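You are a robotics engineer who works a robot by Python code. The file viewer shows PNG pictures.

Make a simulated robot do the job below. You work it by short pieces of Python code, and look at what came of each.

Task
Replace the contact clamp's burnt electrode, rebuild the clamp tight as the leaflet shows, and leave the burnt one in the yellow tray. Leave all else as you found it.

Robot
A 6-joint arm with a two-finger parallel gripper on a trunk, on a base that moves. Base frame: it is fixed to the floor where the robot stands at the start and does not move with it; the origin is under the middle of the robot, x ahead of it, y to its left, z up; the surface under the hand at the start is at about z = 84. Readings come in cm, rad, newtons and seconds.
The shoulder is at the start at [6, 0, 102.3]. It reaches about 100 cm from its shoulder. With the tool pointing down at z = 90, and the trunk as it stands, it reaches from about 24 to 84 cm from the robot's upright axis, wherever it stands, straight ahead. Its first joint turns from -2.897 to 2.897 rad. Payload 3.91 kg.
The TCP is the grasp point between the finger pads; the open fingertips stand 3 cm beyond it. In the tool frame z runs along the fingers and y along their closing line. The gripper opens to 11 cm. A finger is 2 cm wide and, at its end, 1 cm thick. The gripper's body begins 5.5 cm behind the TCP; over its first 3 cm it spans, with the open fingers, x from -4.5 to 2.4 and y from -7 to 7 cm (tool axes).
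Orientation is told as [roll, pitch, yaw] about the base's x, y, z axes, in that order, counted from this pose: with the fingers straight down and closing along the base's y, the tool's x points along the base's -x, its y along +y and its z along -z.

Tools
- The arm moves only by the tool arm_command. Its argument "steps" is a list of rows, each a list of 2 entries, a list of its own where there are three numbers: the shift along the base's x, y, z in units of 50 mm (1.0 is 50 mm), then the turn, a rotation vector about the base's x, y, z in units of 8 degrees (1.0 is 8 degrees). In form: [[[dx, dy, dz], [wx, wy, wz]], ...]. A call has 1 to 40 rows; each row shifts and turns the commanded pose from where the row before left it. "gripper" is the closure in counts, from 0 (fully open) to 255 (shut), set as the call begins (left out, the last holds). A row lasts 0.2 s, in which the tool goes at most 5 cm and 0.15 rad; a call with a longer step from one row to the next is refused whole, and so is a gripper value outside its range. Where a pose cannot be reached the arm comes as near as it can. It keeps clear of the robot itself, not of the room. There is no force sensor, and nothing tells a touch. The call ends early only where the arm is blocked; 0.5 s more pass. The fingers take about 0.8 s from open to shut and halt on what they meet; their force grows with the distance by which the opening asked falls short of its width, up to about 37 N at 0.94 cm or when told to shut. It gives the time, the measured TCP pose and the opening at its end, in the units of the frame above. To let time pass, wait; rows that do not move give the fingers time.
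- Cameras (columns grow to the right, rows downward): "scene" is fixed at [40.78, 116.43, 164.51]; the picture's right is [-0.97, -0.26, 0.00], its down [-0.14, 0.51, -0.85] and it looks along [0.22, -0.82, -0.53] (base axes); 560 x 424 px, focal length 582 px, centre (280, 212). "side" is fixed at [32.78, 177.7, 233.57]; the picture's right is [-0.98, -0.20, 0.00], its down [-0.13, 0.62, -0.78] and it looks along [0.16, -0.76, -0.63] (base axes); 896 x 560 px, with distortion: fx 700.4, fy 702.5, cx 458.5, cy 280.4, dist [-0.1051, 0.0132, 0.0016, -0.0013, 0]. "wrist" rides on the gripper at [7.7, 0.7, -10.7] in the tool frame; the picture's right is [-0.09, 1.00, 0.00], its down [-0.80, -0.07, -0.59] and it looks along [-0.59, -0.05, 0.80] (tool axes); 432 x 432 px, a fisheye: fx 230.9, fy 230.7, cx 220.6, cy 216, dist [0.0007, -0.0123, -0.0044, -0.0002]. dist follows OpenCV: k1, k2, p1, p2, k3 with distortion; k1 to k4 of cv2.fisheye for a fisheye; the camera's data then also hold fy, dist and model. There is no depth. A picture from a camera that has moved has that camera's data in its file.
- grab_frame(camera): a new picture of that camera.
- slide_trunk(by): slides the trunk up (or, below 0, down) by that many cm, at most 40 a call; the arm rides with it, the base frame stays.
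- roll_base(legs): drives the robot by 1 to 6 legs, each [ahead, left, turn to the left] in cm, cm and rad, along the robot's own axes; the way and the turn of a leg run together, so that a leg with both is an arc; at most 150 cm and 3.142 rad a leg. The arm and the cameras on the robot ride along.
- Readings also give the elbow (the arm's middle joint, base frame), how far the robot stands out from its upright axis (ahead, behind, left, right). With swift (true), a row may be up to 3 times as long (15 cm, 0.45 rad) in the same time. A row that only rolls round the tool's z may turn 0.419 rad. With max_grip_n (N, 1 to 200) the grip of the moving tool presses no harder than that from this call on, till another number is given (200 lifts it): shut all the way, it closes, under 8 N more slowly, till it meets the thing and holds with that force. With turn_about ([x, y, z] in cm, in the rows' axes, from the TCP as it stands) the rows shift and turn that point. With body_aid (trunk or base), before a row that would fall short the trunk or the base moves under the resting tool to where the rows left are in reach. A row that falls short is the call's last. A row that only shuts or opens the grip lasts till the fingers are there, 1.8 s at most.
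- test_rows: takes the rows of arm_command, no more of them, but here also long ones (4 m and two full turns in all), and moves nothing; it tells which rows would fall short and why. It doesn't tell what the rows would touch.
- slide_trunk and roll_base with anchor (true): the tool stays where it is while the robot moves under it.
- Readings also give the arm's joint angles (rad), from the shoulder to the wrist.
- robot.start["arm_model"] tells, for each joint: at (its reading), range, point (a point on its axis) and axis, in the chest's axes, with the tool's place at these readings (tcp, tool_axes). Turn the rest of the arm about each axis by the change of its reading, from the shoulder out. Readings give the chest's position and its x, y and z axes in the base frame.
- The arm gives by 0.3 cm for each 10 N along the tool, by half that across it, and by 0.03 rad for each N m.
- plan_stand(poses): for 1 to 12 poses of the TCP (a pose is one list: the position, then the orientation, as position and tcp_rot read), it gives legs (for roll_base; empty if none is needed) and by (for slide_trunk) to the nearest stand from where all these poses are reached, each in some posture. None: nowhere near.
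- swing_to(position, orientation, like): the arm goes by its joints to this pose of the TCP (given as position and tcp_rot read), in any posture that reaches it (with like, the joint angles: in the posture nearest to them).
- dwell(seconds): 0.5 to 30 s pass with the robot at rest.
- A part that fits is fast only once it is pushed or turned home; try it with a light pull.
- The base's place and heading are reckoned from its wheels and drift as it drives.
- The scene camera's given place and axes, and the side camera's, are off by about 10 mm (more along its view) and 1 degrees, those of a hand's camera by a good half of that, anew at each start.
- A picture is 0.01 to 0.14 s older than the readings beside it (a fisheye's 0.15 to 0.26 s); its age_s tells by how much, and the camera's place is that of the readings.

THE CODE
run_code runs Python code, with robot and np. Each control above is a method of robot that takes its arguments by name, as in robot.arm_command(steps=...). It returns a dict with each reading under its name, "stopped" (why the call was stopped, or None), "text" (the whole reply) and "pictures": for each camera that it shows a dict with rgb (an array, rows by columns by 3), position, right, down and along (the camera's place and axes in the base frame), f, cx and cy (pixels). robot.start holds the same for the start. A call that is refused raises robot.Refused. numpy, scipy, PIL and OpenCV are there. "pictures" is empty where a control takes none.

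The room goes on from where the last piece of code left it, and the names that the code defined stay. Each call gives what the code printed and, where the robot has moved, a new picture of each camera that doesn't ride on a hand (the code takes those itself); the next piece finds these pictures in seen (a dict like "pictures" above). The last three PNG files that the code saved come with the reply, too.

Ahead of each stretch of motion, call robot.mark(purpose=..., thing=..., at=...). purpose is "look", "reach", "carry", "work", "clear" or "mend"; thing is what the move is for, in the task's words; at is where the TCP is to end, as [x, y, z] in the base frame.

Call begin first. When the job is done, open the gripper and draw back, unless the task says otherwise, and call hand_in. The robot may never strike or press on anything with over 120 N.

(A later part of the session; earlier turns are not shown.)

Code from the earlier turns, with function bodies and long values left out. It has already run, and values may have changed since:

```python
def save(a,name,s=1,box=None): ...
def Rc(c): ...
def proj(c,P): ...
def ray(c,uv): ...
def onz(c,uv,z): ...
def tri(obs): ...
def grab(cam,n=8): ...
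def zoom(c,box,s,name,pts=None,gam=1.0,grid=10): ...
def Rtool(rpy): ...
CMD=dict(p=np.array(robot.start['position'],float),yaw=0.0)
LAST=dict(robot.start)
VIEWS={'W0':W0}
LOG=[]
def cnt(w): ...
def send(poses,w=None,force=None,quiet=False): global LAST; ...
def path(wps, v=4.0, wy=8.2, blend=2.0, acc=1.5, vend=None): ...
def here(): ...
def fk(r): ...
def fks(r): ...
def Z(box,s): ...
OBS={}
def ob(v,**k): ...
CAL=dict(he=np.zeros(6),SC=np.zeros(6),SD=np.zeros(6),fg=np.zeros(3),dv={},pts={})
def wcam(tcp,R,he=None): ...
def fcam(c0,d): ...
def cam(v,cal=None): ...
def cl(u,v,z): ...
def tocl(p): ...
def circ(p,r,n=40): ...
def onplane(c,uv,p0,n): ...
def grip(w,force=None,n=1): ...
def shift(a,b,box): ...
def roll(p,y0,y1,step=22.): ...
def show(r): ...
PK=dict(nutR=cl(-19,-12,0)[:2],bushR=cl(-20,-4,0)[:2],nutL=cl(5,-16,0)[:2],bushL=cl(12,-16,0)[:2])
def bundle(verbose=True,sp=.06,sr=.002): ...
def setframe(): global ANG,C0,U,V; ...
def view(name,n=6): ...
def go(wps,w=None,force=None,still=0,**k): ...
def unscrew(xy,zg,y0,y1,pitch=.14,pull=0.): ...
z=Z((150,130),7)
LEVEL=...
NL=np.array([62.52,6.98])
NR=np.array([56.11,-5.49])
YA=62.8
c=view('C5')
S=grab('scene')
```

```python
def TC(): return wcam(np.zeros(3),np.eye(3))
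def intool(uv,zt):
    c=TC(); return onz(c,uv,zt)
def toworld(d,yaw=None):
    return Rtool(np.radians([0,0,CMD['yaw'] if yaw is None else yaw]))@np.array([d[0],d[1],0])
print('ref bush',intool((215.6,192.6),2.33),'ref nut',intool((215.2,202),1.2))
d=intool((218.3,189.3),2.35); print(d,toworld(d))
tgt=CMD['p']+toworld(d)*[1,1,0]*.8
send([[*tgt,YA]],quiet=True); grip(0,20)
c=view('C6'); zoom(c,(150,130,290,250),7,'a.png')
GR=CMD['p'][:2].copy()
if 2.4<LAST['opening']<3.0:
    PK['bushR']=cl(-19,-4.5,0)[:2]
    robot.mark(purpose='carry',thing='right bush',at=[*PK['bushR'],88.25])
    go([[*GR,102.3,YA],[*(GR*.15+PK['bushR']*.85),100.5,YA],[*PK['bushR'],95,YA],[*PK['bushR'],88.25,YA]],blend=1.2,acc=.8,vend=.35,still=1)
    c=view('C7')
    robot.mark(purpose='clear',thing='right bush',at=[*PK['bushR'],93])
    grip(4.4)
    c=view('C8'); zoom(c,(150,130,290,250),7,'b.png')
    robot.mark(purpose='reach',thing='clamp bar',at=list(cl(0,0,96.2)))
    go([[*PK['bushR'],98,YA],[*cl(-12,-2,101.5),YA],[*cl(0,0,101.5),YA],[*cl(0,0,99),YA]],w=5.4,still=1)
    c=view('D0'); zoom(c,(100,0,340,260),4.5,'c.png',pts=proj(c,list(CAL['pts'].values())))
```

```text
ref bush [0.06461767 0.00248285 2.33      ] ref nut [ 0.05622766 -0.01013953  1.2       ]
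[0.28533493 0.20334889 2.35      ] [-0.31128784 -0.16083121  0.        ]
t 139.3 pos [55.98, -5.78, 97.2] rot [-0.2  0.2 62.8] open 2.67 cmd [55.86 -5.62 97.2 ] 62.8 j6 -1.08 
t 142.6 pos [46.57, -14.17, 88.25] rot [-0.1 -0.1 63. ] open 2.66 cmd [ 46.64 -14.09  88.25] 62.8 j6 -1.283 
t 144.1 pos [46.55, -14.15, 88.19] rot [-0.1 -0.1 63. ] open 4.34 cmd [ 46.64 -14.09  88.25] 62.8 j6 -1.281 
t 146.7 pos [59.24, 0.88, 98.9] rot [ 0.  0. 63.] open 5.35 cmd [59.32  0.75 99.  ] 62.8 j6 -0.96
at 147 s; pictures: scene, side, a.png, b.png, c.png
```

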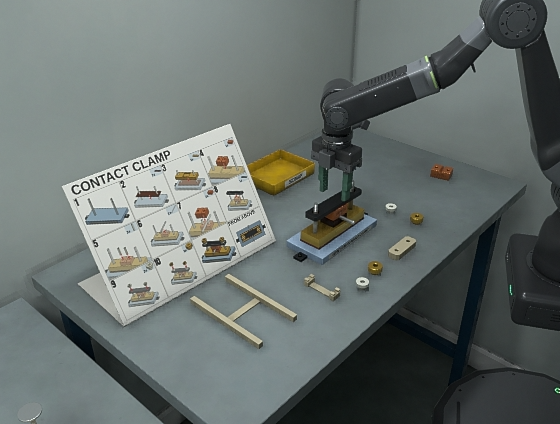

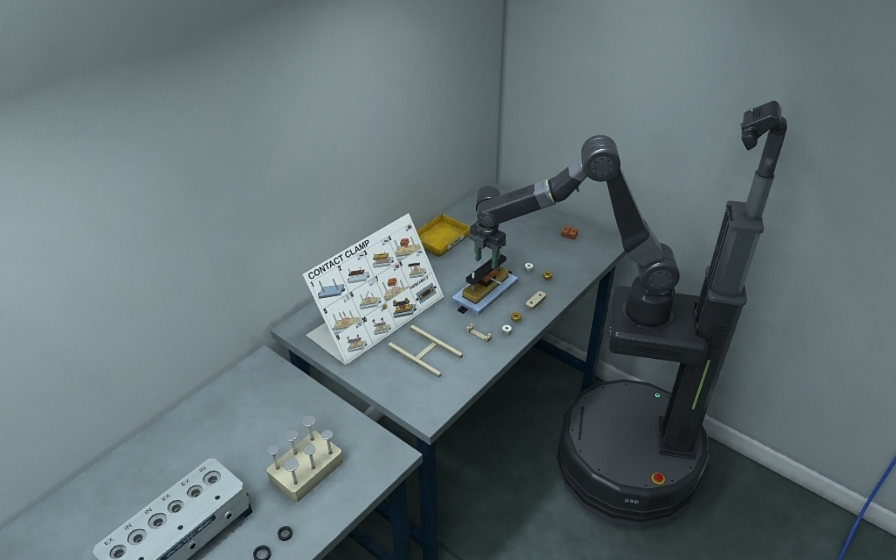

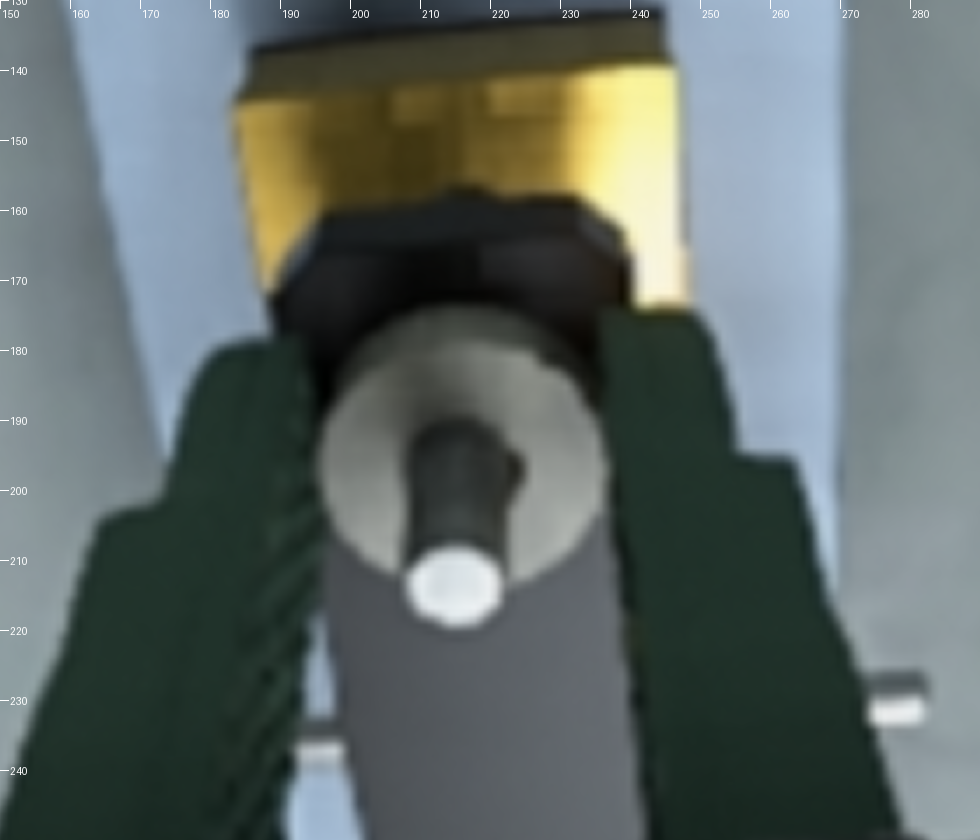

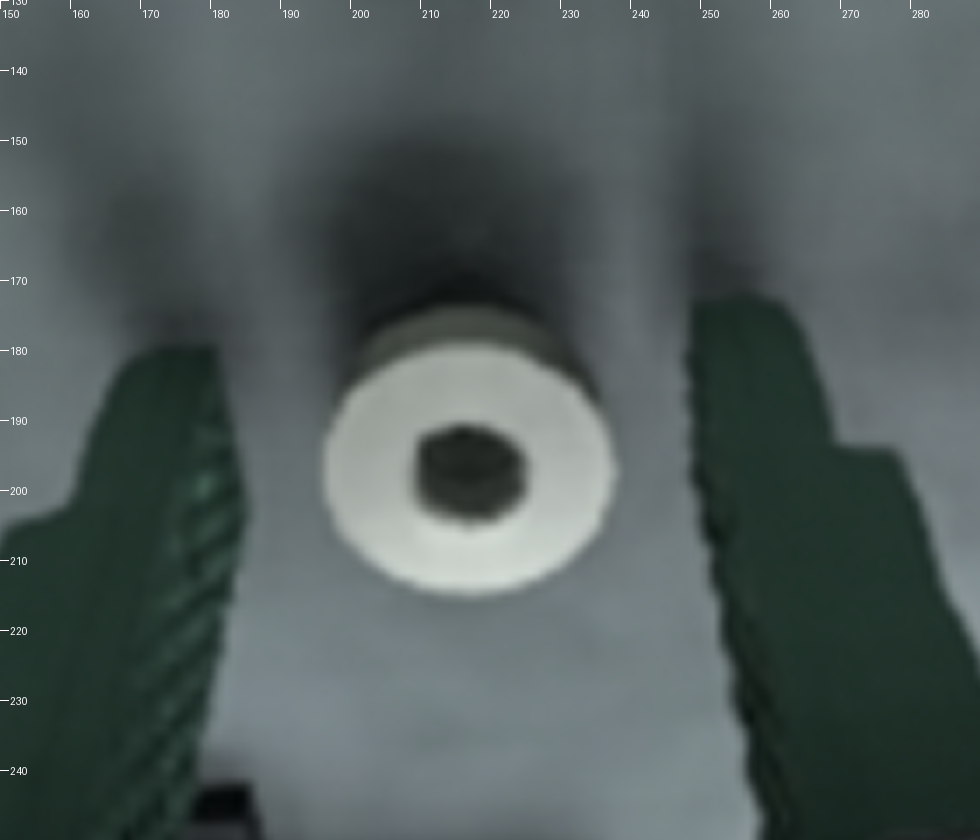

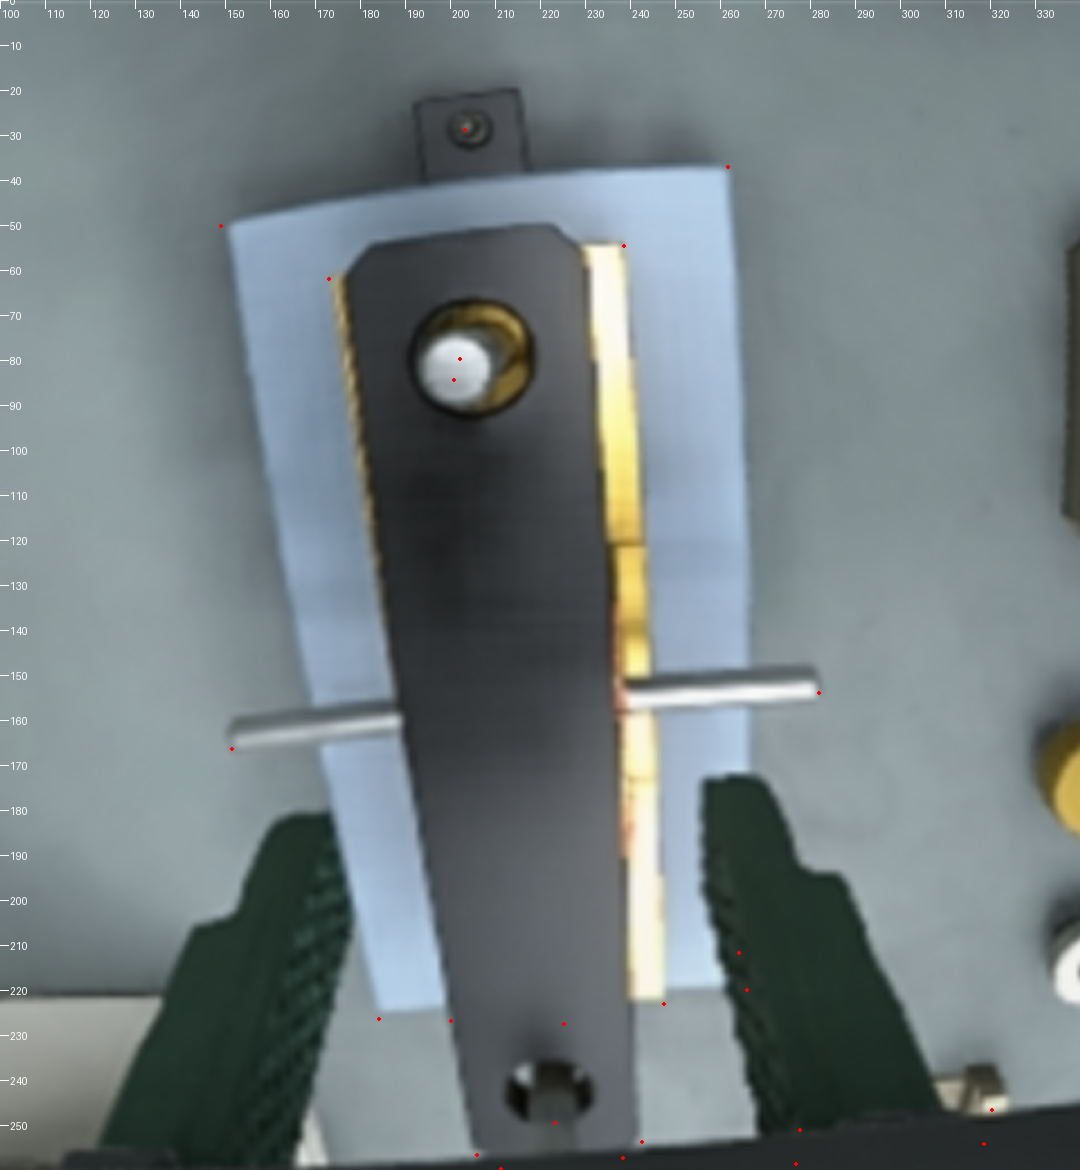

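```python
go([[*cl(0,0,96.3),YA]],v=2,vend=.8)
grip(0,30)
c=view('D1'); zoom(c,(120,0,340,260),5,'a.png',pts=proj(c,list(CAL['pts'].values())))
zoom(VIEWS['C2'],(120,0,400,260),4.5,'b.png')
zoom(VIEWS['C6'],(120,0,400,260),4.5,'c.png')
```

```text
t 147.8 pos [59.31, 0.73, 96.22] rot [ 0.  -0.1 63. ] open 5.35 cmd [59.32  0.75 96.3 ] 62.8 j6 -0.96 
t 149.0 pos [59.52, 0.8, 96.44] rot [ 0.2  0.2 63. ] open 3.57 cmd [59.32  0.75 96.3 ] 62.8 j6 -0.96
at 149 s; pictures: scene, side, a.png, b.png, c.png
```

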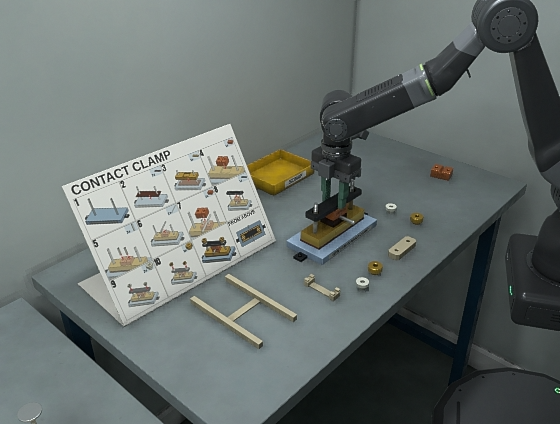

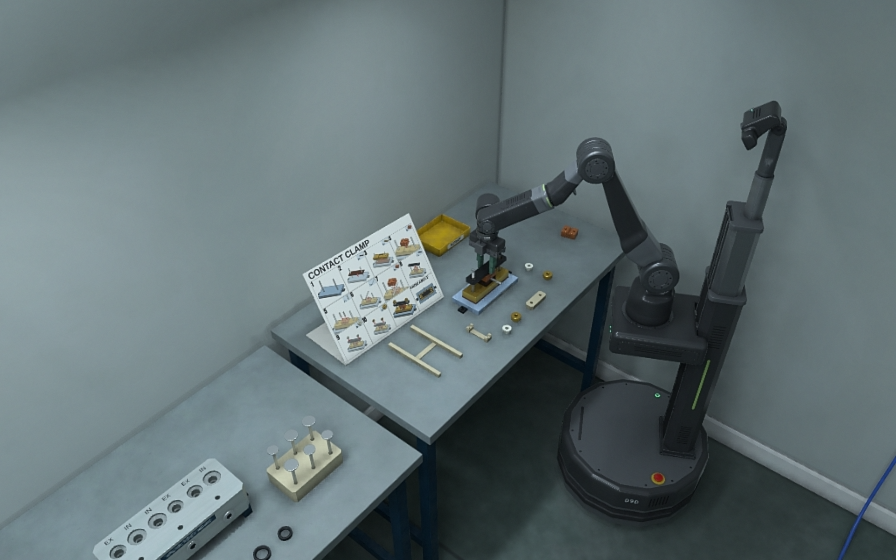

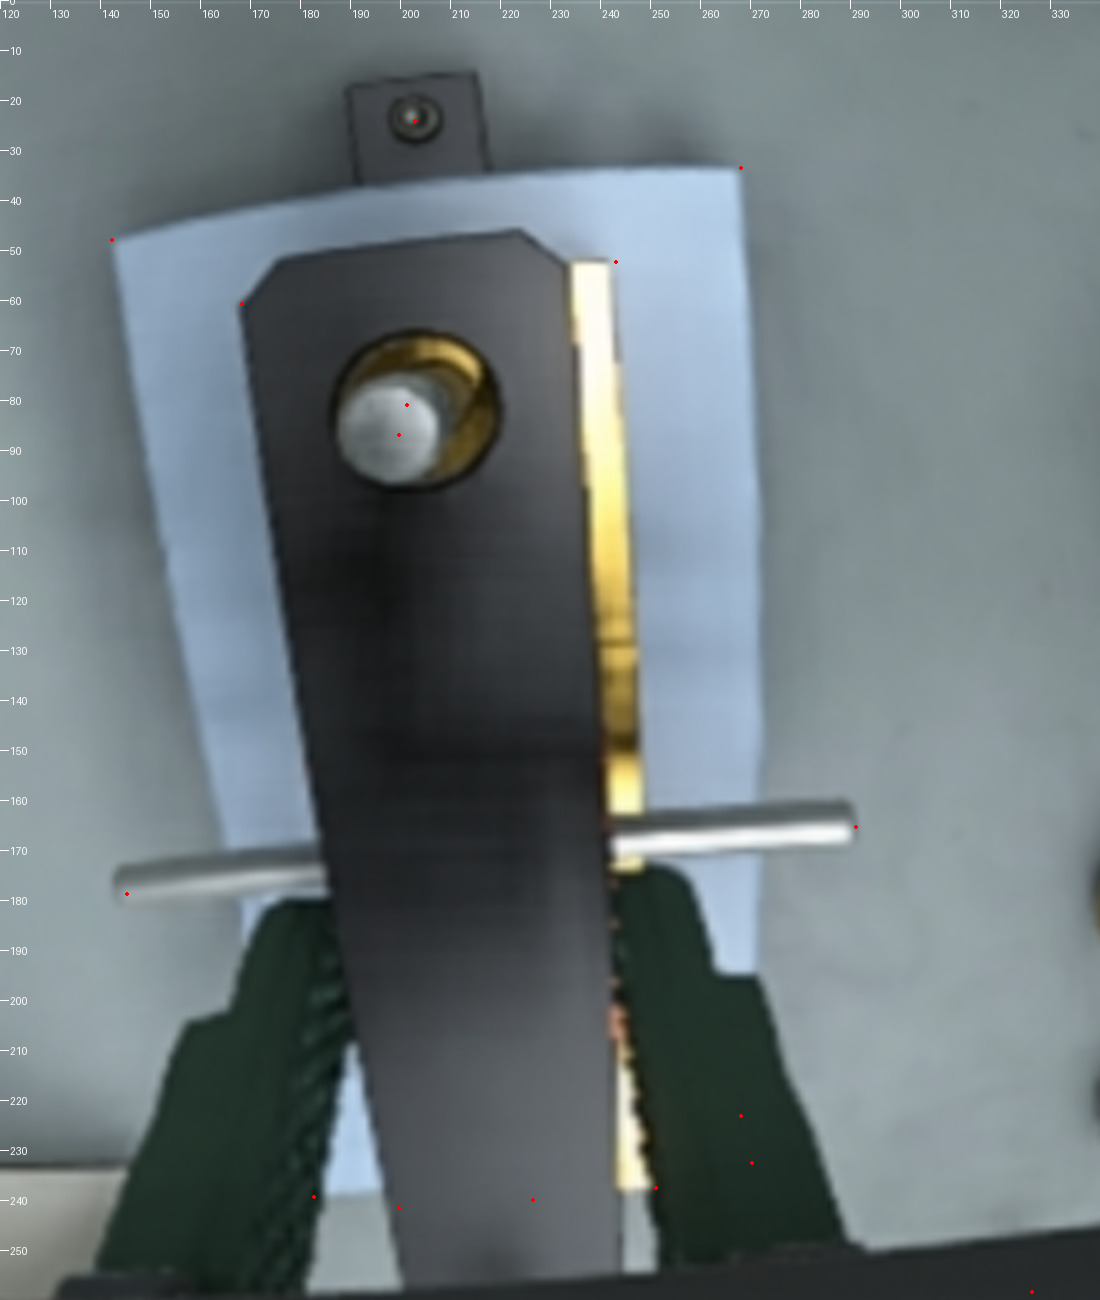

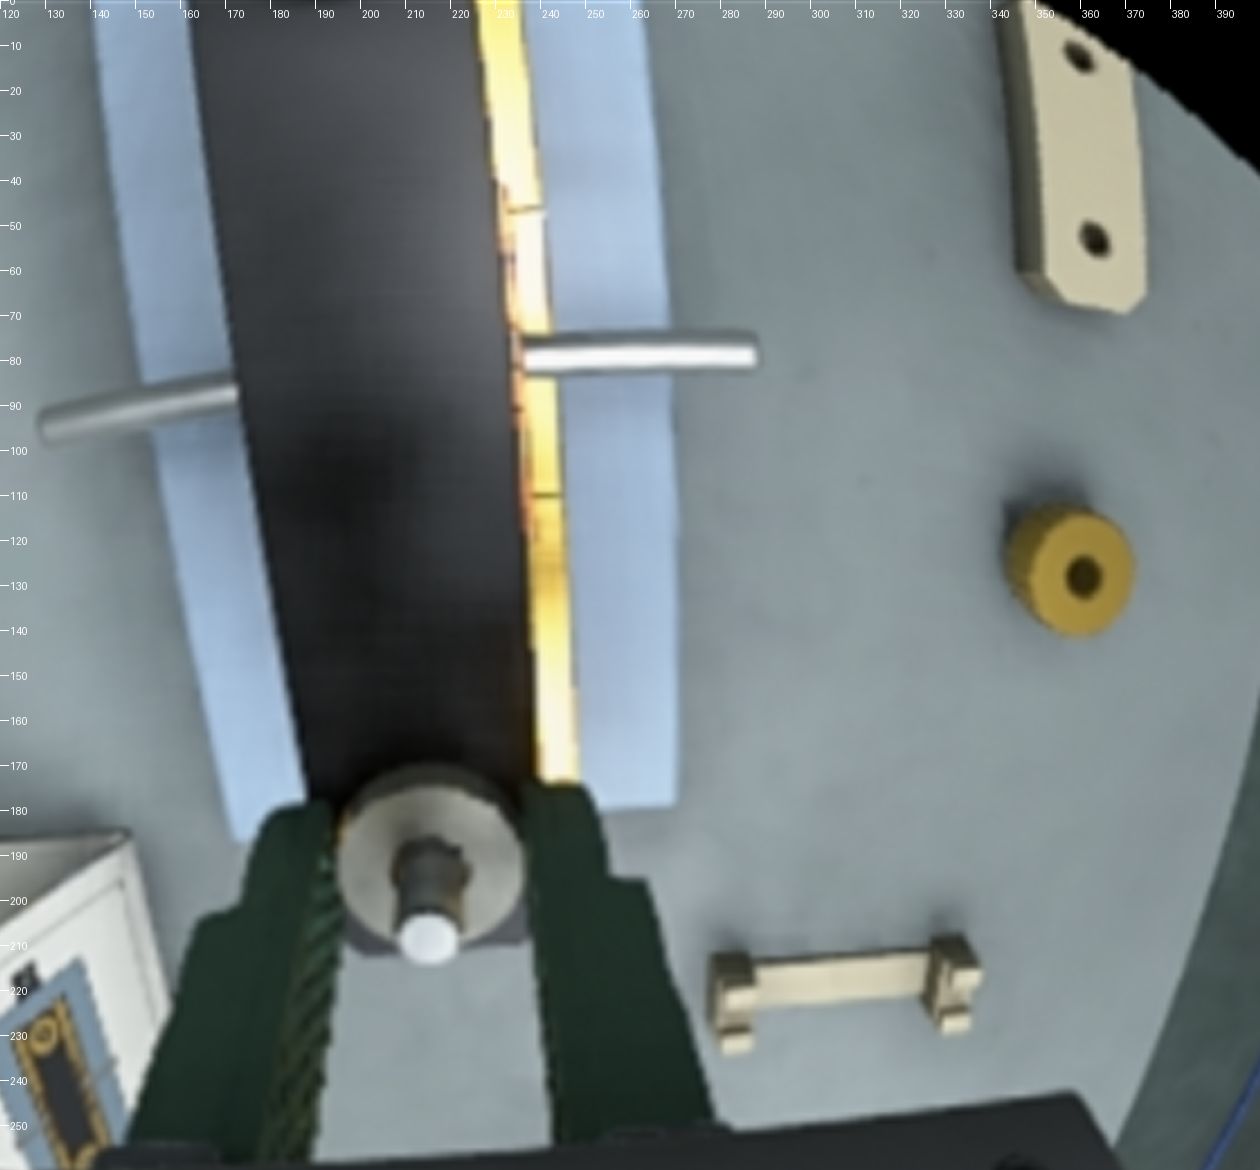

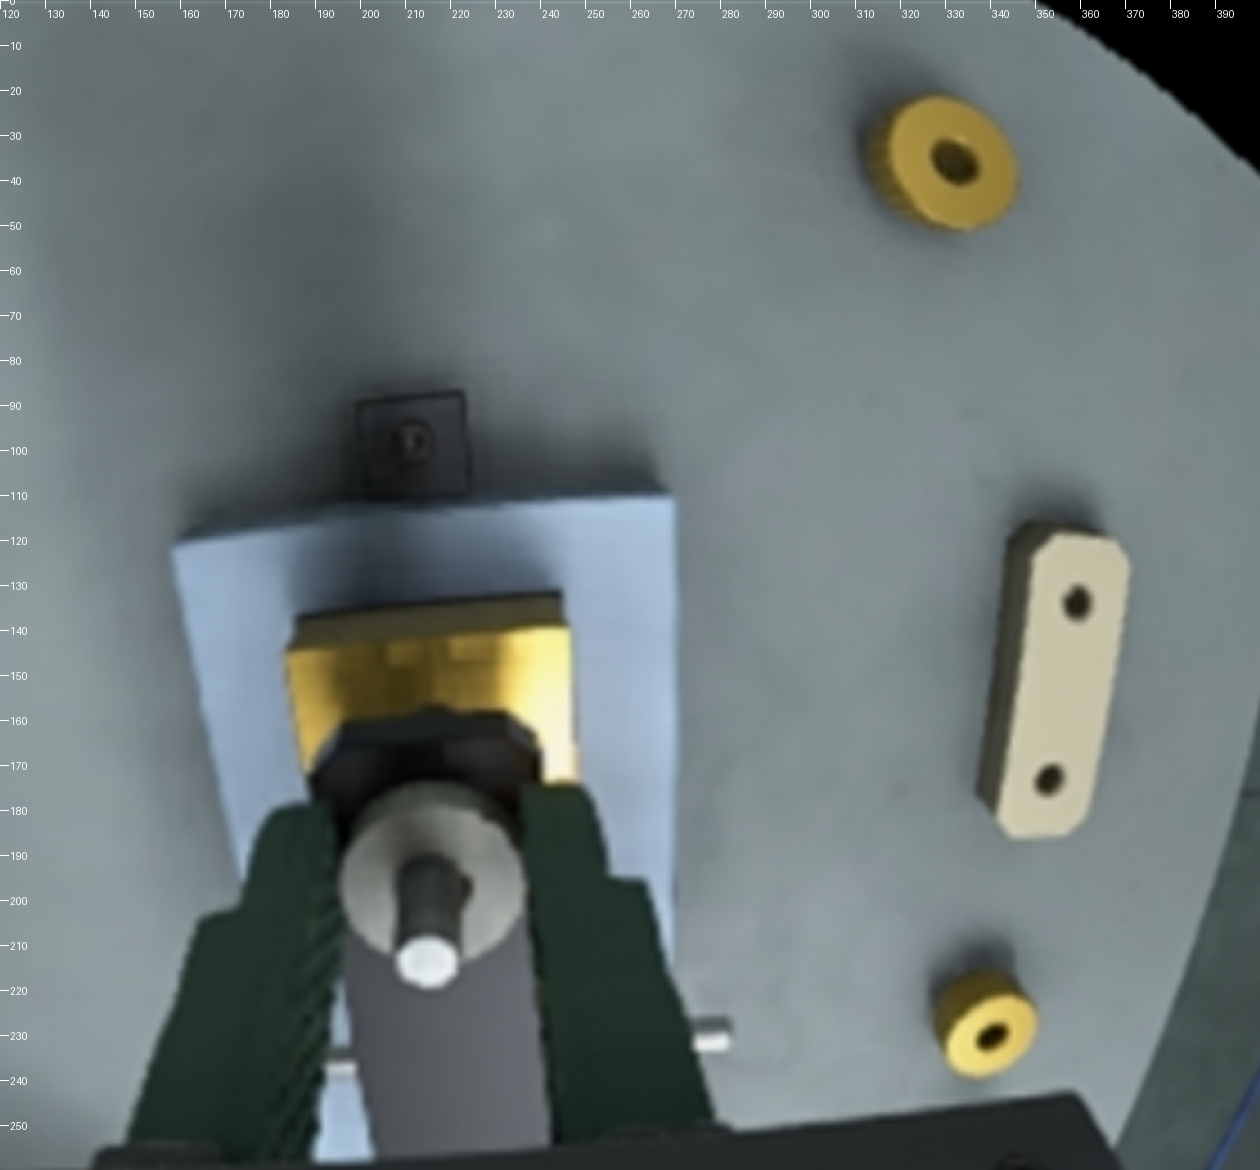

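```python
E=np.array([np.array(l[2])-l[0] for l in LOG[3:]]); print(np.median(E,0),E.std(0))
z=Z((120,0),5); ob('D1',scr=z(414,118),bFR=z(111,240),bNR=z(742,167),yNR=z(612,260),rodN=z(855,821),rodF=z(113,886),studR=z(388,434))
z=Z((120,0),4.5); ob('C2',bFL=z(234,842),bNL=z(678,805),studL=z(429,937),bushL=z(431,867),rodN=z(759,351),rodF=z(39,428),ph1=z(1095,239),ph2=z(1080,56),pnL=z(1084,577),r1=z(736,1044),r2=z(737,998),r3=z(954,1023),r4=z(964,978))
ob('C6',scr=z(412,441),bFR=z(171,547),bNR=z(676,495),yFR=z(285,652),yNR=z(571,625),studR=z(427,962),ph1=z(1049,779),ph2=z(1077,603),pnL=z(991,1036),pnR=z(954,161),rodN=z(733,1036))
z=Z((150,130),7); ob('A3',pnR=z(461,507)); ob('C0',pnL=(215.3,202.2),ph1=(201.5,57.3))
LEVEL+= [['studL','studR'],['pnL','pnR']]
LOOSE={'W1','W2','W3','A1','B1','C1'}
bundle(); setframe()
```

```text
[ 0.05 -0.02 -0.01] [0.07190345 0.08202945 0.1236898 ]
cost 105.6 he [-0.    0.34  0.1 ] [-0.3   0.02  0.29] +- [0.04 0.03 0.07] fg [-0.04  0.07 -0.  ]
A1 [-0.02  0.09 -0.08] [ 0.01  0.01 -0.17]
A2 [-0.03  0.03 -0.01] [-0.02  0.01  0.03]
A3 [-0.01 -0.04  0.  ] [-0.  0.  0.]
B1 [-0.01 -0.02 -0.07] [-0.1  -0.05  0.02]
B2 [-0.03 -0.03  0.03] [-0.03  0.    0.04]
C0 [ 0.06  0.01 -0.01] [ 0.   -0.01  0.02]
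C1 [-0.04 -0.08 -0.15] [-0.02  0.12 -0.07]
C2 [-0.05  0.    0.03] [0.01 0.01 0.06]
C6 [ 0.02 -0.09  0.04] [-0.07 -0.   -0.02]
D1 [-0.03  0.08 -0.01] [-0.01 -0.01  0.04]
L5 [-0.03  0.02 -0.13] [ 0.09 -0.01 -0.05]
R5 [ 0.04  0.02 -0.15] [-0.09  0.06 -0.25]
W0 [ 0.03 -0.    0.05] [ 0.1  -0.03 -0.06]
W1 [0.02 0.03 0.07] [ 0.03 -0.09  0.05]
W2 [-0.1  -0.07  0.1 ] [ 0.08 -0.09  0.18]
W3 [-0.1   0.06  0.09] [ 0.04 -0.07  1.31]
W5 [ 0.04 -0.    0.1 ] [0.1  0.06 0.  ]
nutL [62.52  6.97 96.81] [ 6.99 -0.  ] [0.03 0.04 0.08] {'SC': 0.2, 'SD': 0.1, 'W0': 0.2, 'W3': 0.2, 'W5': 0.1, 'R5': 0.1, 'B1': 0.1, 'B2': 0.1}
nutR [56.12 -5.47 96.79] [-7. -0.] [0.03 0.03 0.08] {'SC': 0.0, 'SD': 0.0, 'W0': 0.6, 'W1': 0.2, 'W2': 0.1, 'W3': 0.2, 'W5': 0.2}
bNL [59.47 12.98 85.89] [10.94 -5.46] [0.04 0.04 0.08] {'SC': 0.3, 'SD': 0.1, 'W0': 0.2, 'A1': 0.0, 'A2': 0.1, 'C1': 0.6, 'B1': 0.5, 'L5': 0.4, 'B2': 0.2, 'C2': 0.1}
bNR [49.46 -6.49 85.9 ] [-10.95  -5.46] [0.03 0.03 0.08] {'SC': 0.1, 'SD': 0.0, 'W0': 0.2, 'W1': 0.6, 'W2': 0.2, 'D1': 0.4, 'C6': 0.1}
bFL [69.14  8.02 85.89] [10.95  5.41] [0.04 0.04 0.08] {'SC': 0.3, 'SD': 0.2, 'W3': 0.2, 'R5': 0.2, 'C1': 0.1, 'B1': 0.4, 'L5': 0.1, 'C2': 0.3}
rodN [54.    3.48 90.55] [-0.01 -5.98] [0.03 0.03 0.08] {'SC': 0.4, 'SD': 0.1, 'W0': 1.0, 'W1': 0.7, 'W2': 0.2, 'W3': 0.4, 'W5': 1.2, 'R5': 0.7, 'C1': 0.5, 'B1': 0.4, 'B2': 0.3, 'D1': 0.5, 'C2': 0.4, 'C6': 0.5}
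ph1 [43.55  5.   85.47] [ -3.43 -15.97] [0.03 0.03 0.08] {'SC': 0.2, 'SD': 0.2, 'W0': 0.1, 'W2': 0.1, 'W5': 0.2, 'A1': 0.1, 'A2': 0.2, 'C1': 0.1, 'B1': 0.2, 'C2': 0.1, 'C6': 0.2, 'C0': 0.1}
ph2 [41.26  0.57 85.47] [ -8.42 -15.98] [0.04 0.03 0.08] {'SC': 0.3, 'SD': 0.1, 'W0': 0.1, 'W2': 0.1, 'R5': 0.0, 'A1': 0.1, 'A2': 0.2, 'C1': 0.3, 'C2': 0.1, 'C6': 0.1}
h1 [ 36.24 -38.06  86.36] [-45.08  -2.79] [0.09 0.09 0.18] {'SC': 0.1, 'W0': 0.0}
h2 [ 32.96 -37.14  86.36] [-45.76  -6.13] [0.08 0.09 0.18] {'SC': 0.3, 'W0': 0.1, 'W1': 0.1}
yNR [52.73 -5.94 88.7 ] [-8.96 -2.8 ] [0.03 0.03 0.08] {'SC': 0.3, 'W1': 0.2, 'D1': 0.2, 'C6': 0.2}
yNL [60.94  9.97 88.71] [ 8.94 -2.77] [0.04 0.04 0.08] {'SC': 0.4, 'A1': 0.1, 'C1': 0.2, 'B1': 0.2, 'B2': 0.4}
bFR [ 59.2  -11.47  85.91] [-10.93   5.47] [0.03 0.04 0.08] {'W1': 0.4, 'W2': 0.3, 'W3': 0.2, 'W5': 0.4, 'R5': 0.4, 'B1': 0.4, 'L5': 0.6, 'D1': 0.4, 'C6': 0.6}
rodF [64.63 -1.96 90.55] [0.01 5.96] [0.03 0.03 0.08] {'W1': 0.5, 'W2': 0.3, 'W3': 0.9, 'W5': 1.3, 'R5': 0.4, 'C1': 0.4, 'B1': 0.1, 'L5': 0.4, 'D1': 2.0, 'C2': 0.3}
scr [ 53.69 -10.28  85.01] [-12.39   0.04] [0.03 0.04 0.1 ] {'W1': 0.5, 'W2': 0.4, 'W3': 0.2, 'W5': 0.4, 'R5': 0.6, 'D1': 0.1, 'C6': 0.1}
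scrL [64.99 11.74 85.03] [12.36  0.02] [0.04 0.05 0.1 ] {'W5': 0.4, 'R5': 0.4, 'B1': 0.6, 'L5': 0.2}
yFR [57.68 -8.51 88.71] [-8.99  2.77] [0.03 0.03 0.08] {'W5': 0.2, 'R5': 0.8, 'B1': 0.2, 'L5': 0.5, 'C6': 0.1}
yFL [65.89  7.46 88.7 ] [8.97 2.78] [0.04 0.04 0.08] {'W5': 0.4, 'R5': 0.5, 'B1': 0.4, 'L5': 0.3}
bNLb [59.41 12.93 84.08] [10.87 -5.49] [0.08 0.07 0.09] {'A1': 0.1, 'A2': 0.1, 'SC': 0.1}
studL [62.48  6.96 96.61] [ 6.96 -0.03] [0.04 0.04 0.08] {'C1': 0.2, 'SC': 0.3, 'B1': 0.3, 'C2': 0.3}
bushL [62.48  6.94 94.78] [ 6.95 -0.02] [0.04 0.05 0.1 ] {'C1': 0.1, 'SC': 0.2, 'C2': 0.1}
barA [64.83  7.52 93.98] [8.54 1.8 ] [0.04 0.04 0.09] {'C1': 0.3, 'B1': 0.3}
barB [64.63  8.17 93.98] [9.02 1.33] [0.04 0.05 0.09] {'C1': 0.7, 'B1': 0.6}
barC [62.21  9.32 94.  ] [ 8.94 -1.35] [0.04 0.05 0.09] {'C1': 0.5, 'B1': 0.6}
barD [61.62  9.13 93.98] [ 8.5  -1.79] [0.04 0.04 0.09] {'C1': 0.2, 'B1': 0.2}
pnL [47.59 12.53 85.88] [  5.11 -15.82] [0.04 0.05 0.09] {'C1': 0.0, 'C2': 0.1, 'C6': 0.2, 'C0': 0.0}
studR [56.2  -5.45 96.61] [-6.94  0.06] [0.03 0.04 0.08] {'SC': 0.2, 'D1': 0.1, 'C6': 0.1}
bushR [56.07 -5.67 94.78] [-7.2   0.04] [0.07 0.08 0.1 ] {'SC': 0.3, 'L5': 0.2}
r1 [61.29 20.9  85.79] [18.81 -7.46] [0.05 0.07 0.09] {'B1': 0.1, 'SC': 0.1, 'C2': 0.1}
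r2 [60.55 19.36 85.79] [17.11 -7.42] [0.06 0.07 0.09] {'B1': 0.4, 'SC': 0.1, 'C2': 0.5}
r3 [55.1  24.11 85.78] [ 18.84 -14.44] [0.06 0.08 0.09] {'B1': 0.2, 'SC': 0.3, 'C1': 0.3, 'W5': 0.3, 'C2': 0.1}
r4 [54.37 22.56 85.79] [ 17.13 -14.37] [0.05 0.07 0.09] {'B1': 0.3, 'SC': 0.2, 'C1': 0.2, 'W5': 0.5, 'C2': 0.1}
Hn [61.07 32.31 85.33] [ 28.87 -12.87] [0.08 0.11 0.11] {'B1': 0.1, 'SC': 0.1}
pnR [ 39.95 -10.58  85.88] [-18.94 -12.05] [0.05 0.04 0.09] {'C6': 0.2, 'A3': 0.1}
[59.31971162  0.74940868 96.80226917] 62.79079237854704 13.986007499685705
at 149 s; pictures: none, as the robot has not moved
```

```python
NL=np.array([62.51,6.97]); NR=np.array([56.13,-5.47])
GB=CMD['p'].copy()
PK['bar']=cl(33.9,-7.5,0)[:2]
robot.mark(purpose='carry',thing='clamp bar',at=[*PK['bar'],88.55])
go([[*GB[:2],102.3,YA],[*cl(22,-5,102.0),YA],[*PK['bar'],96,YA],[*PK['bar'],88.55,YA]],blend=1.6,acc=.8,vend=.35,still=0); print(fks(LAST))
c=view('D2')
robot.mark(purpose='clear',thing='clamp bar',at=[*PK['bar'],94])
grip(5.4)
c=view('D3'); zoom(c,(0,0,432,432),2.8,'a.png',grid=50)
S=grab('scene'); zoom(S,(295,175,375,245),14,'c.png',gam=.8)
```

```text
t 153.4 pos [68.1, 34.42, 88.69] rot [ 0.2  0.4 62.9] open 3.57 cmd [68.15 34.33 88.55] 62.8 j6 -0.499 
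(array([68.08, 34.56, 88.75]), array([ 0.15,  0.43, 62.92]))
t 154.7 pos [68.08, 34.59, 88.4] rot [-0.2  0.1 63. ] open 5.38 cmd [68.15 34.33 88.55] 62.8 j6 -0.499
at 155 s; pictures: scene, side, a.png, c.png
```

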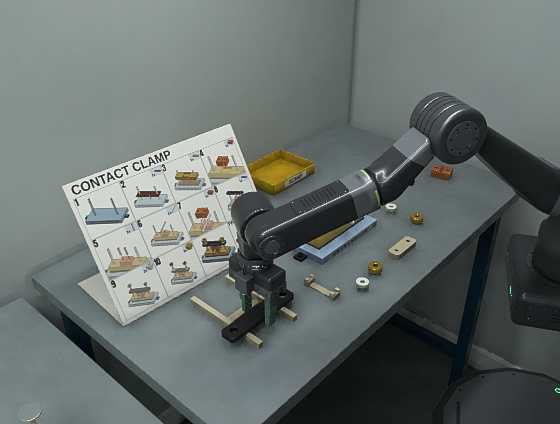

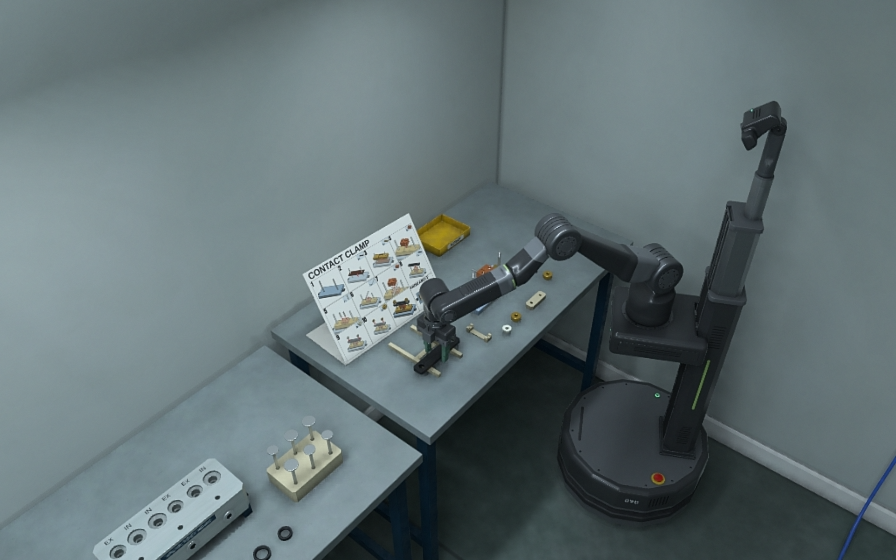

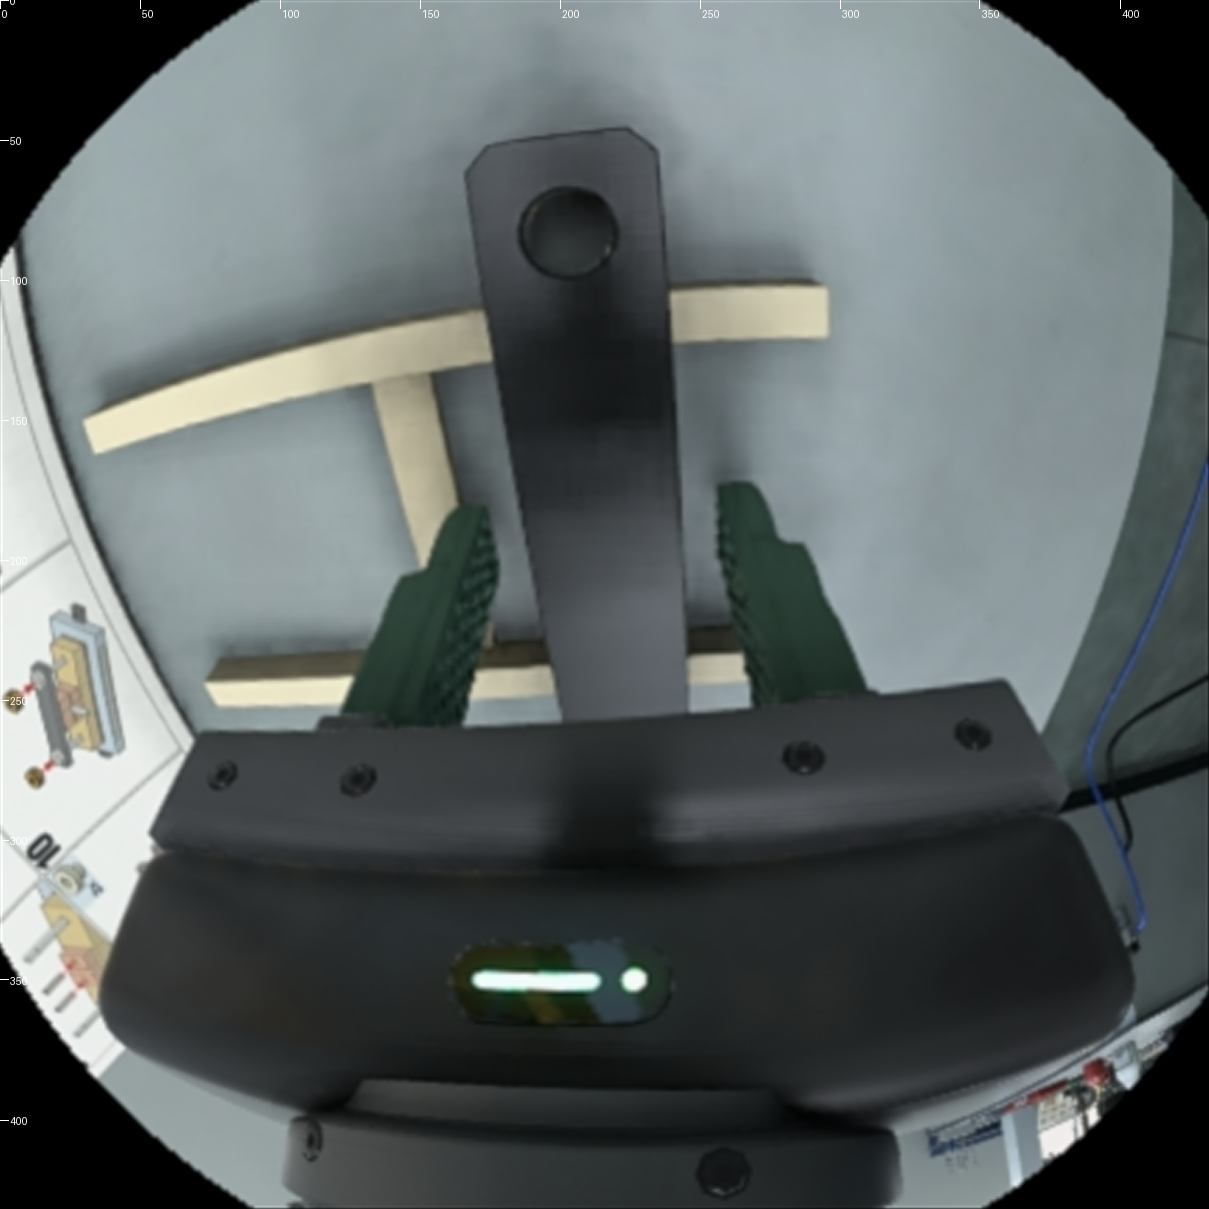

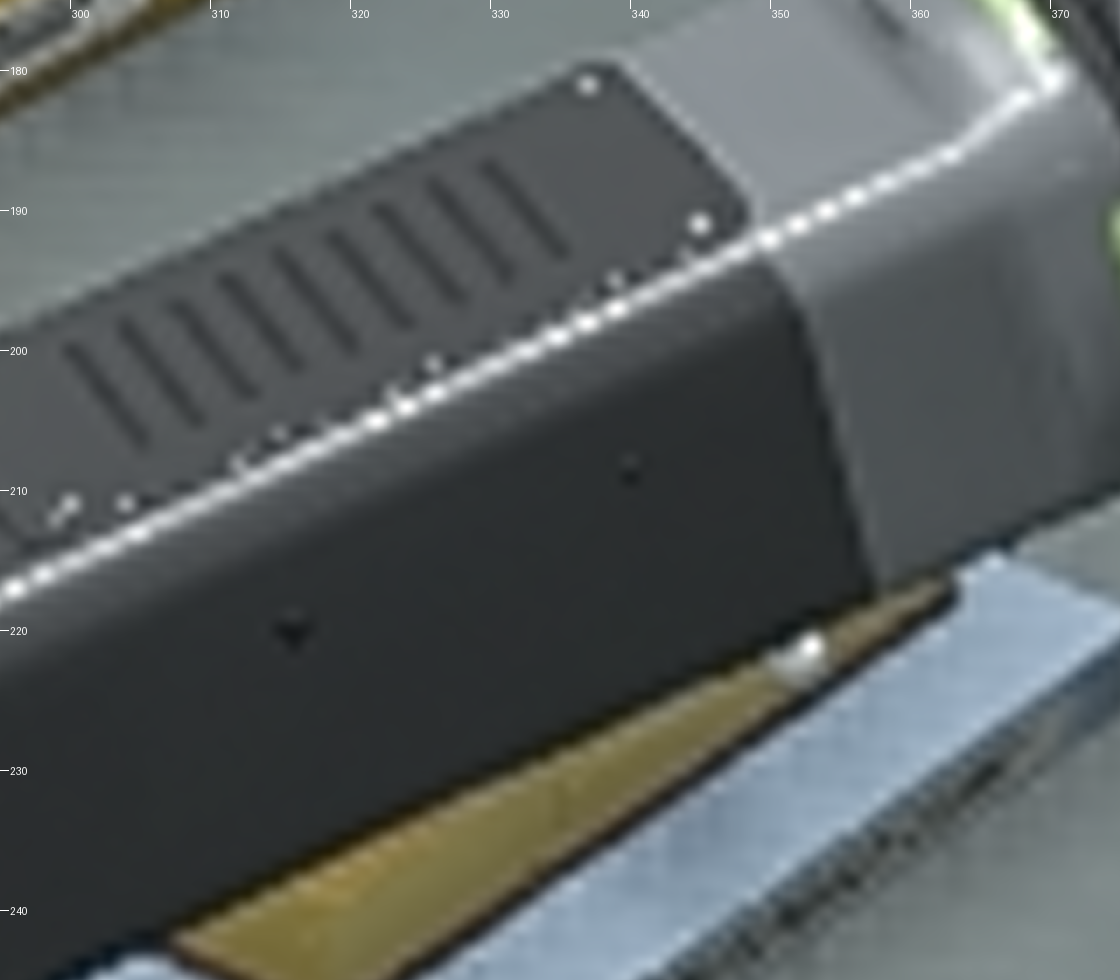

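```python
robot.mark(purpose='reach',thing='top electrode',at=list(cl(0,0,94.3)))
go([[*PK['bar'],96,YA],[*cl(18,-4,101.8),YA],[*cl(0,0,101.5),YA],[*cl(0,0,98),YA]],w=5.8,still=3)
c=view('E0'); zoom(c,(130,30,310,250),6,'a.png',pts=proj(c,np.vstack([circ(cl(u,0,93),.35,16) for u in(-1.7,1.7)]+[[cl(u,v,93) for u in(-2.7,2.7) for v in(-2,2)]])))
S=grab('scene'); zoom(S,(295,175,375,245),14,'c.png',gam=.8)
```

```text
t 158.6 pos [59.32, 0.81, 97.99] rot [-0.1  0.1 63. ] open 5.8 cmd [59.32  0.75 98.  ] 62.8 j6 -0.96
at 159 s; pictures: scene, side, a.png, c.png
```

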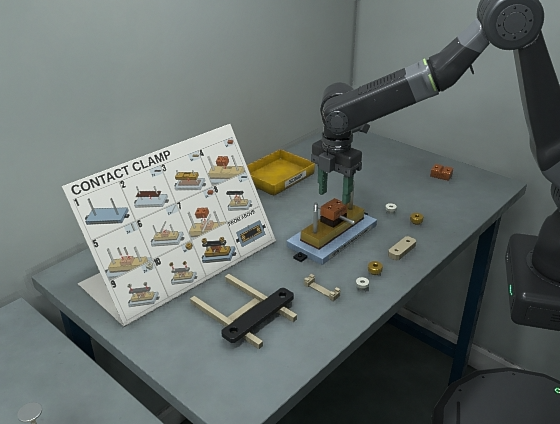

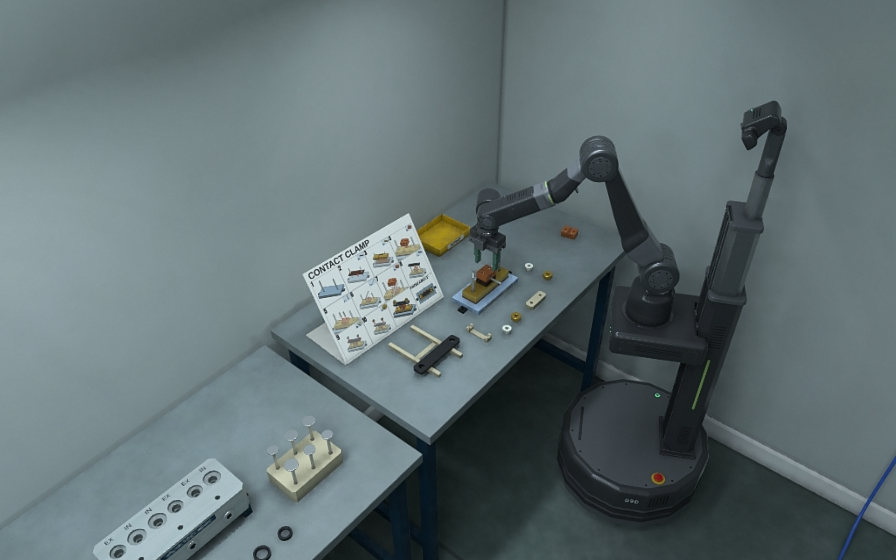

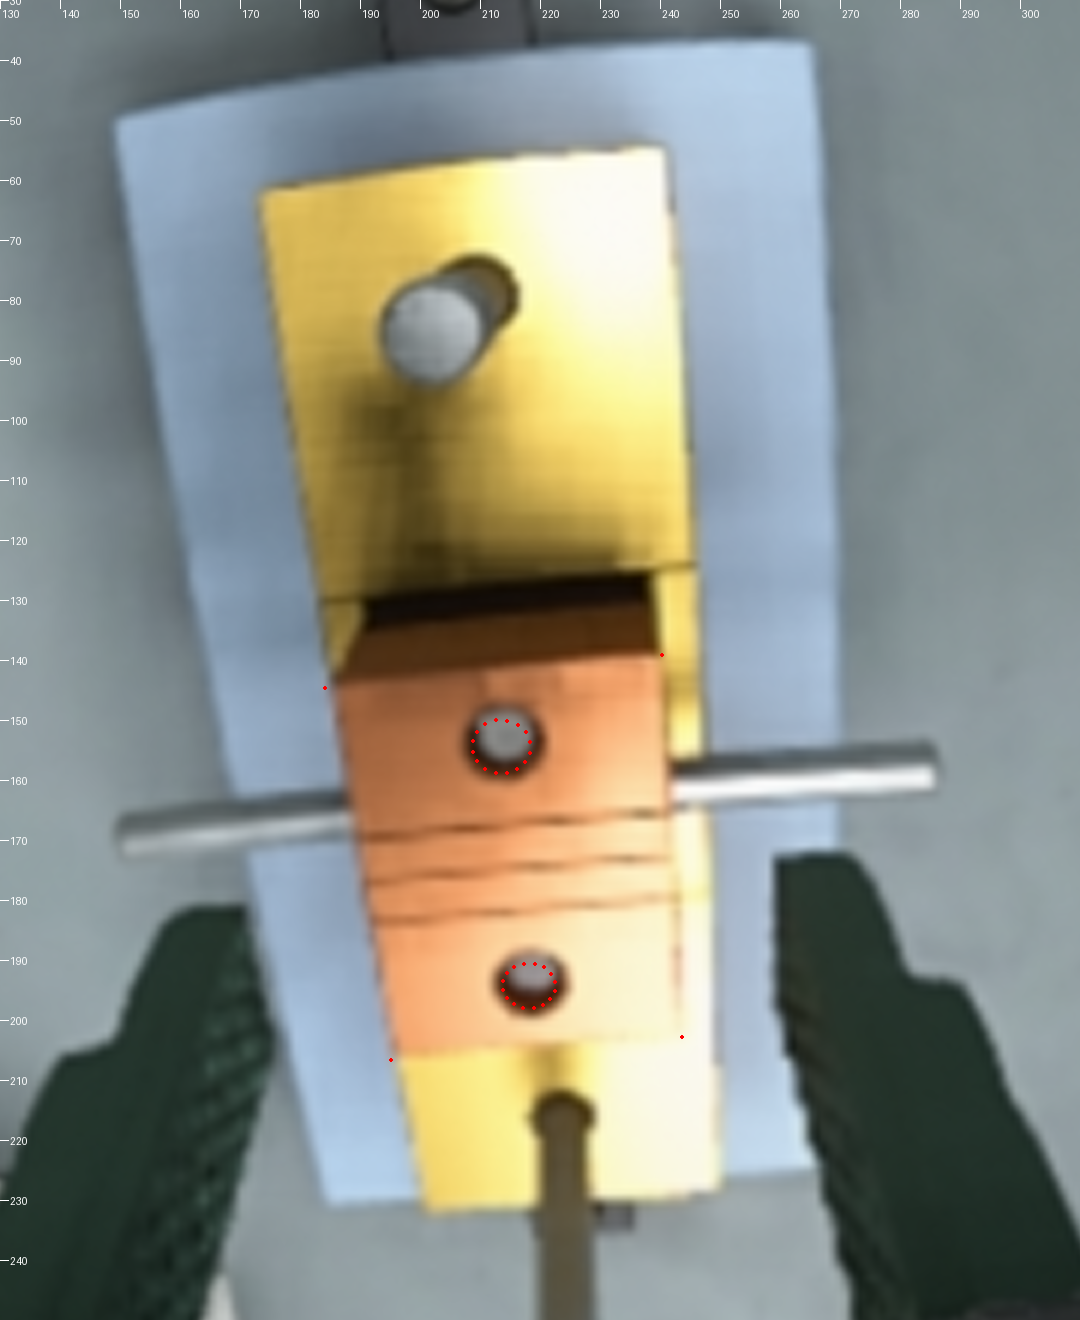

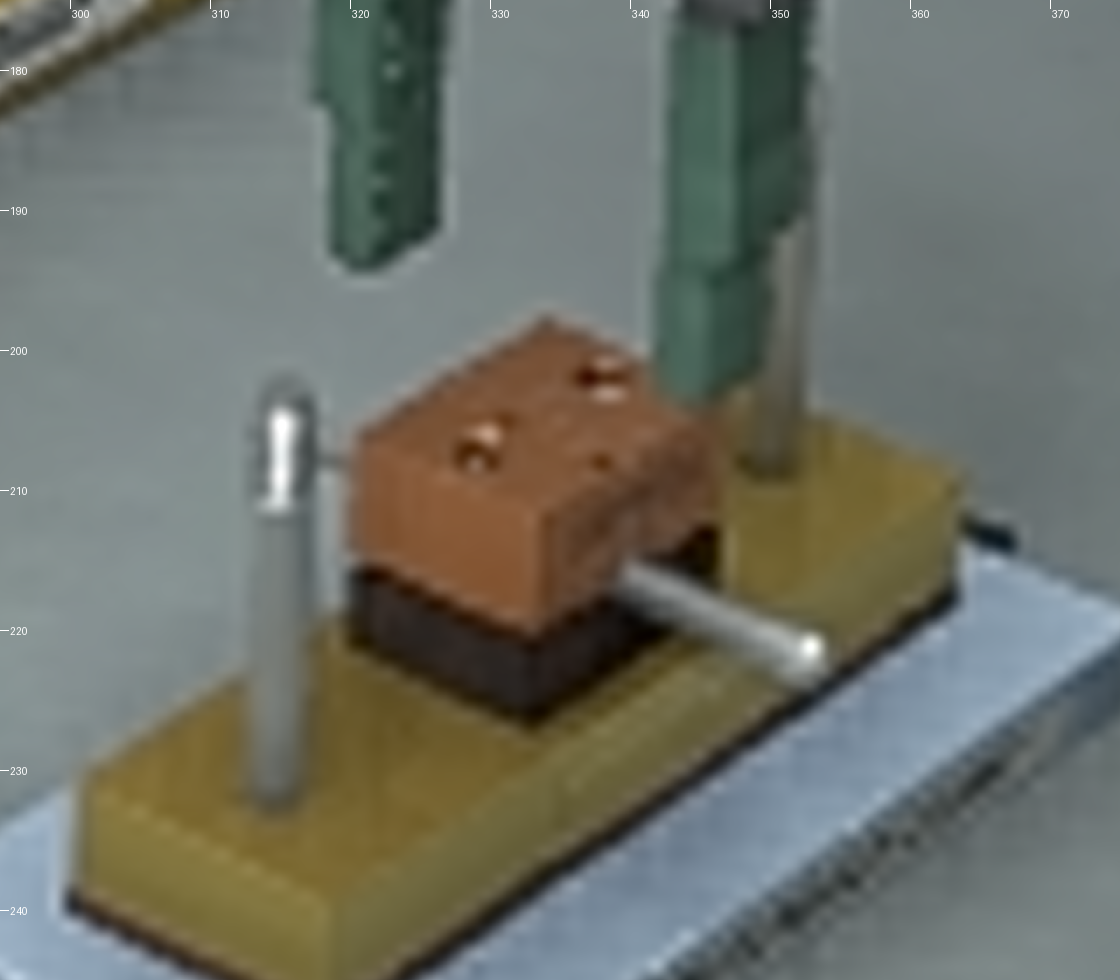

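```python
go([[*cl(0,0,94.3),YA]],v=2,vend=.8)
grip(0,25)
c=view('E1'); zoom(c,(130,100,310,260),6,'a.png')
PK['top']=cl(-3,13,0)[:2]
print(tocl(onz(cam('SC'),(274.3,194.5),84.1)),tocl(onz(cam('SC'),(314.3,172.5),84.1)))
if 3.7<LAST['opening']<4.2:
    robot.mark(purpose='carry',thing='top electrode',at=[*PK['top'],87.75])
    go([[*cl(0,0,98.8),YA],[*PK['top'],97.5,YA],[*PK['top'],87.75,YA]],blend=1.5,acc=.5,vend=.35); print(fks(LAST))
    c=view('E2')
    robot.mark(purpose='clear',thing='top electrode',at=[*PK['top'],94])
    grip(5.6)
    c=view('E3'); zoom(c,(100,0,432,260),3.6,'b.png',grid=20)
    S=grab('scene'); zoom(S,(270,175,375,245),12,'c.png',gam=.8)
```

```text
t 159.7 pos [59.33, 0.83, 94.34] rot [-0.1  0.2 63. ] open 5.8 cmd [59.32  0.75 94.3 ] 62.8 j6 -0.958 
t 161.1 pos [59.32, 0.82, 94.39] rot [ 0.   0.4 63. ] open 3.99 cmd [59.32  0.75 94.3 ] 62.8 j6 -0.958 
[-5.36 24.18 84.1 ] [-22.55  24.05  84.1 ]
t 164.7 pos [69.56, -7.82, 87.73] rot [ 0.   0.3 63. ] open 3.99 cmd [69.51 -7.86 87.75] 62.8 j6 -1.117 
(array([69.45, -7.81, 87.82]), array([ 0.07,  0.25, 62.88]))
t 165.6 pos [69.53, -7.82, 87.68] rot [ 0.   0.4 63. ] open 5.59 cmd [69.51 -7.86 87.75] 62.8 j6 -1.115
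at 166 s; pictures: scene, side, a.png, b.png, c.png
```

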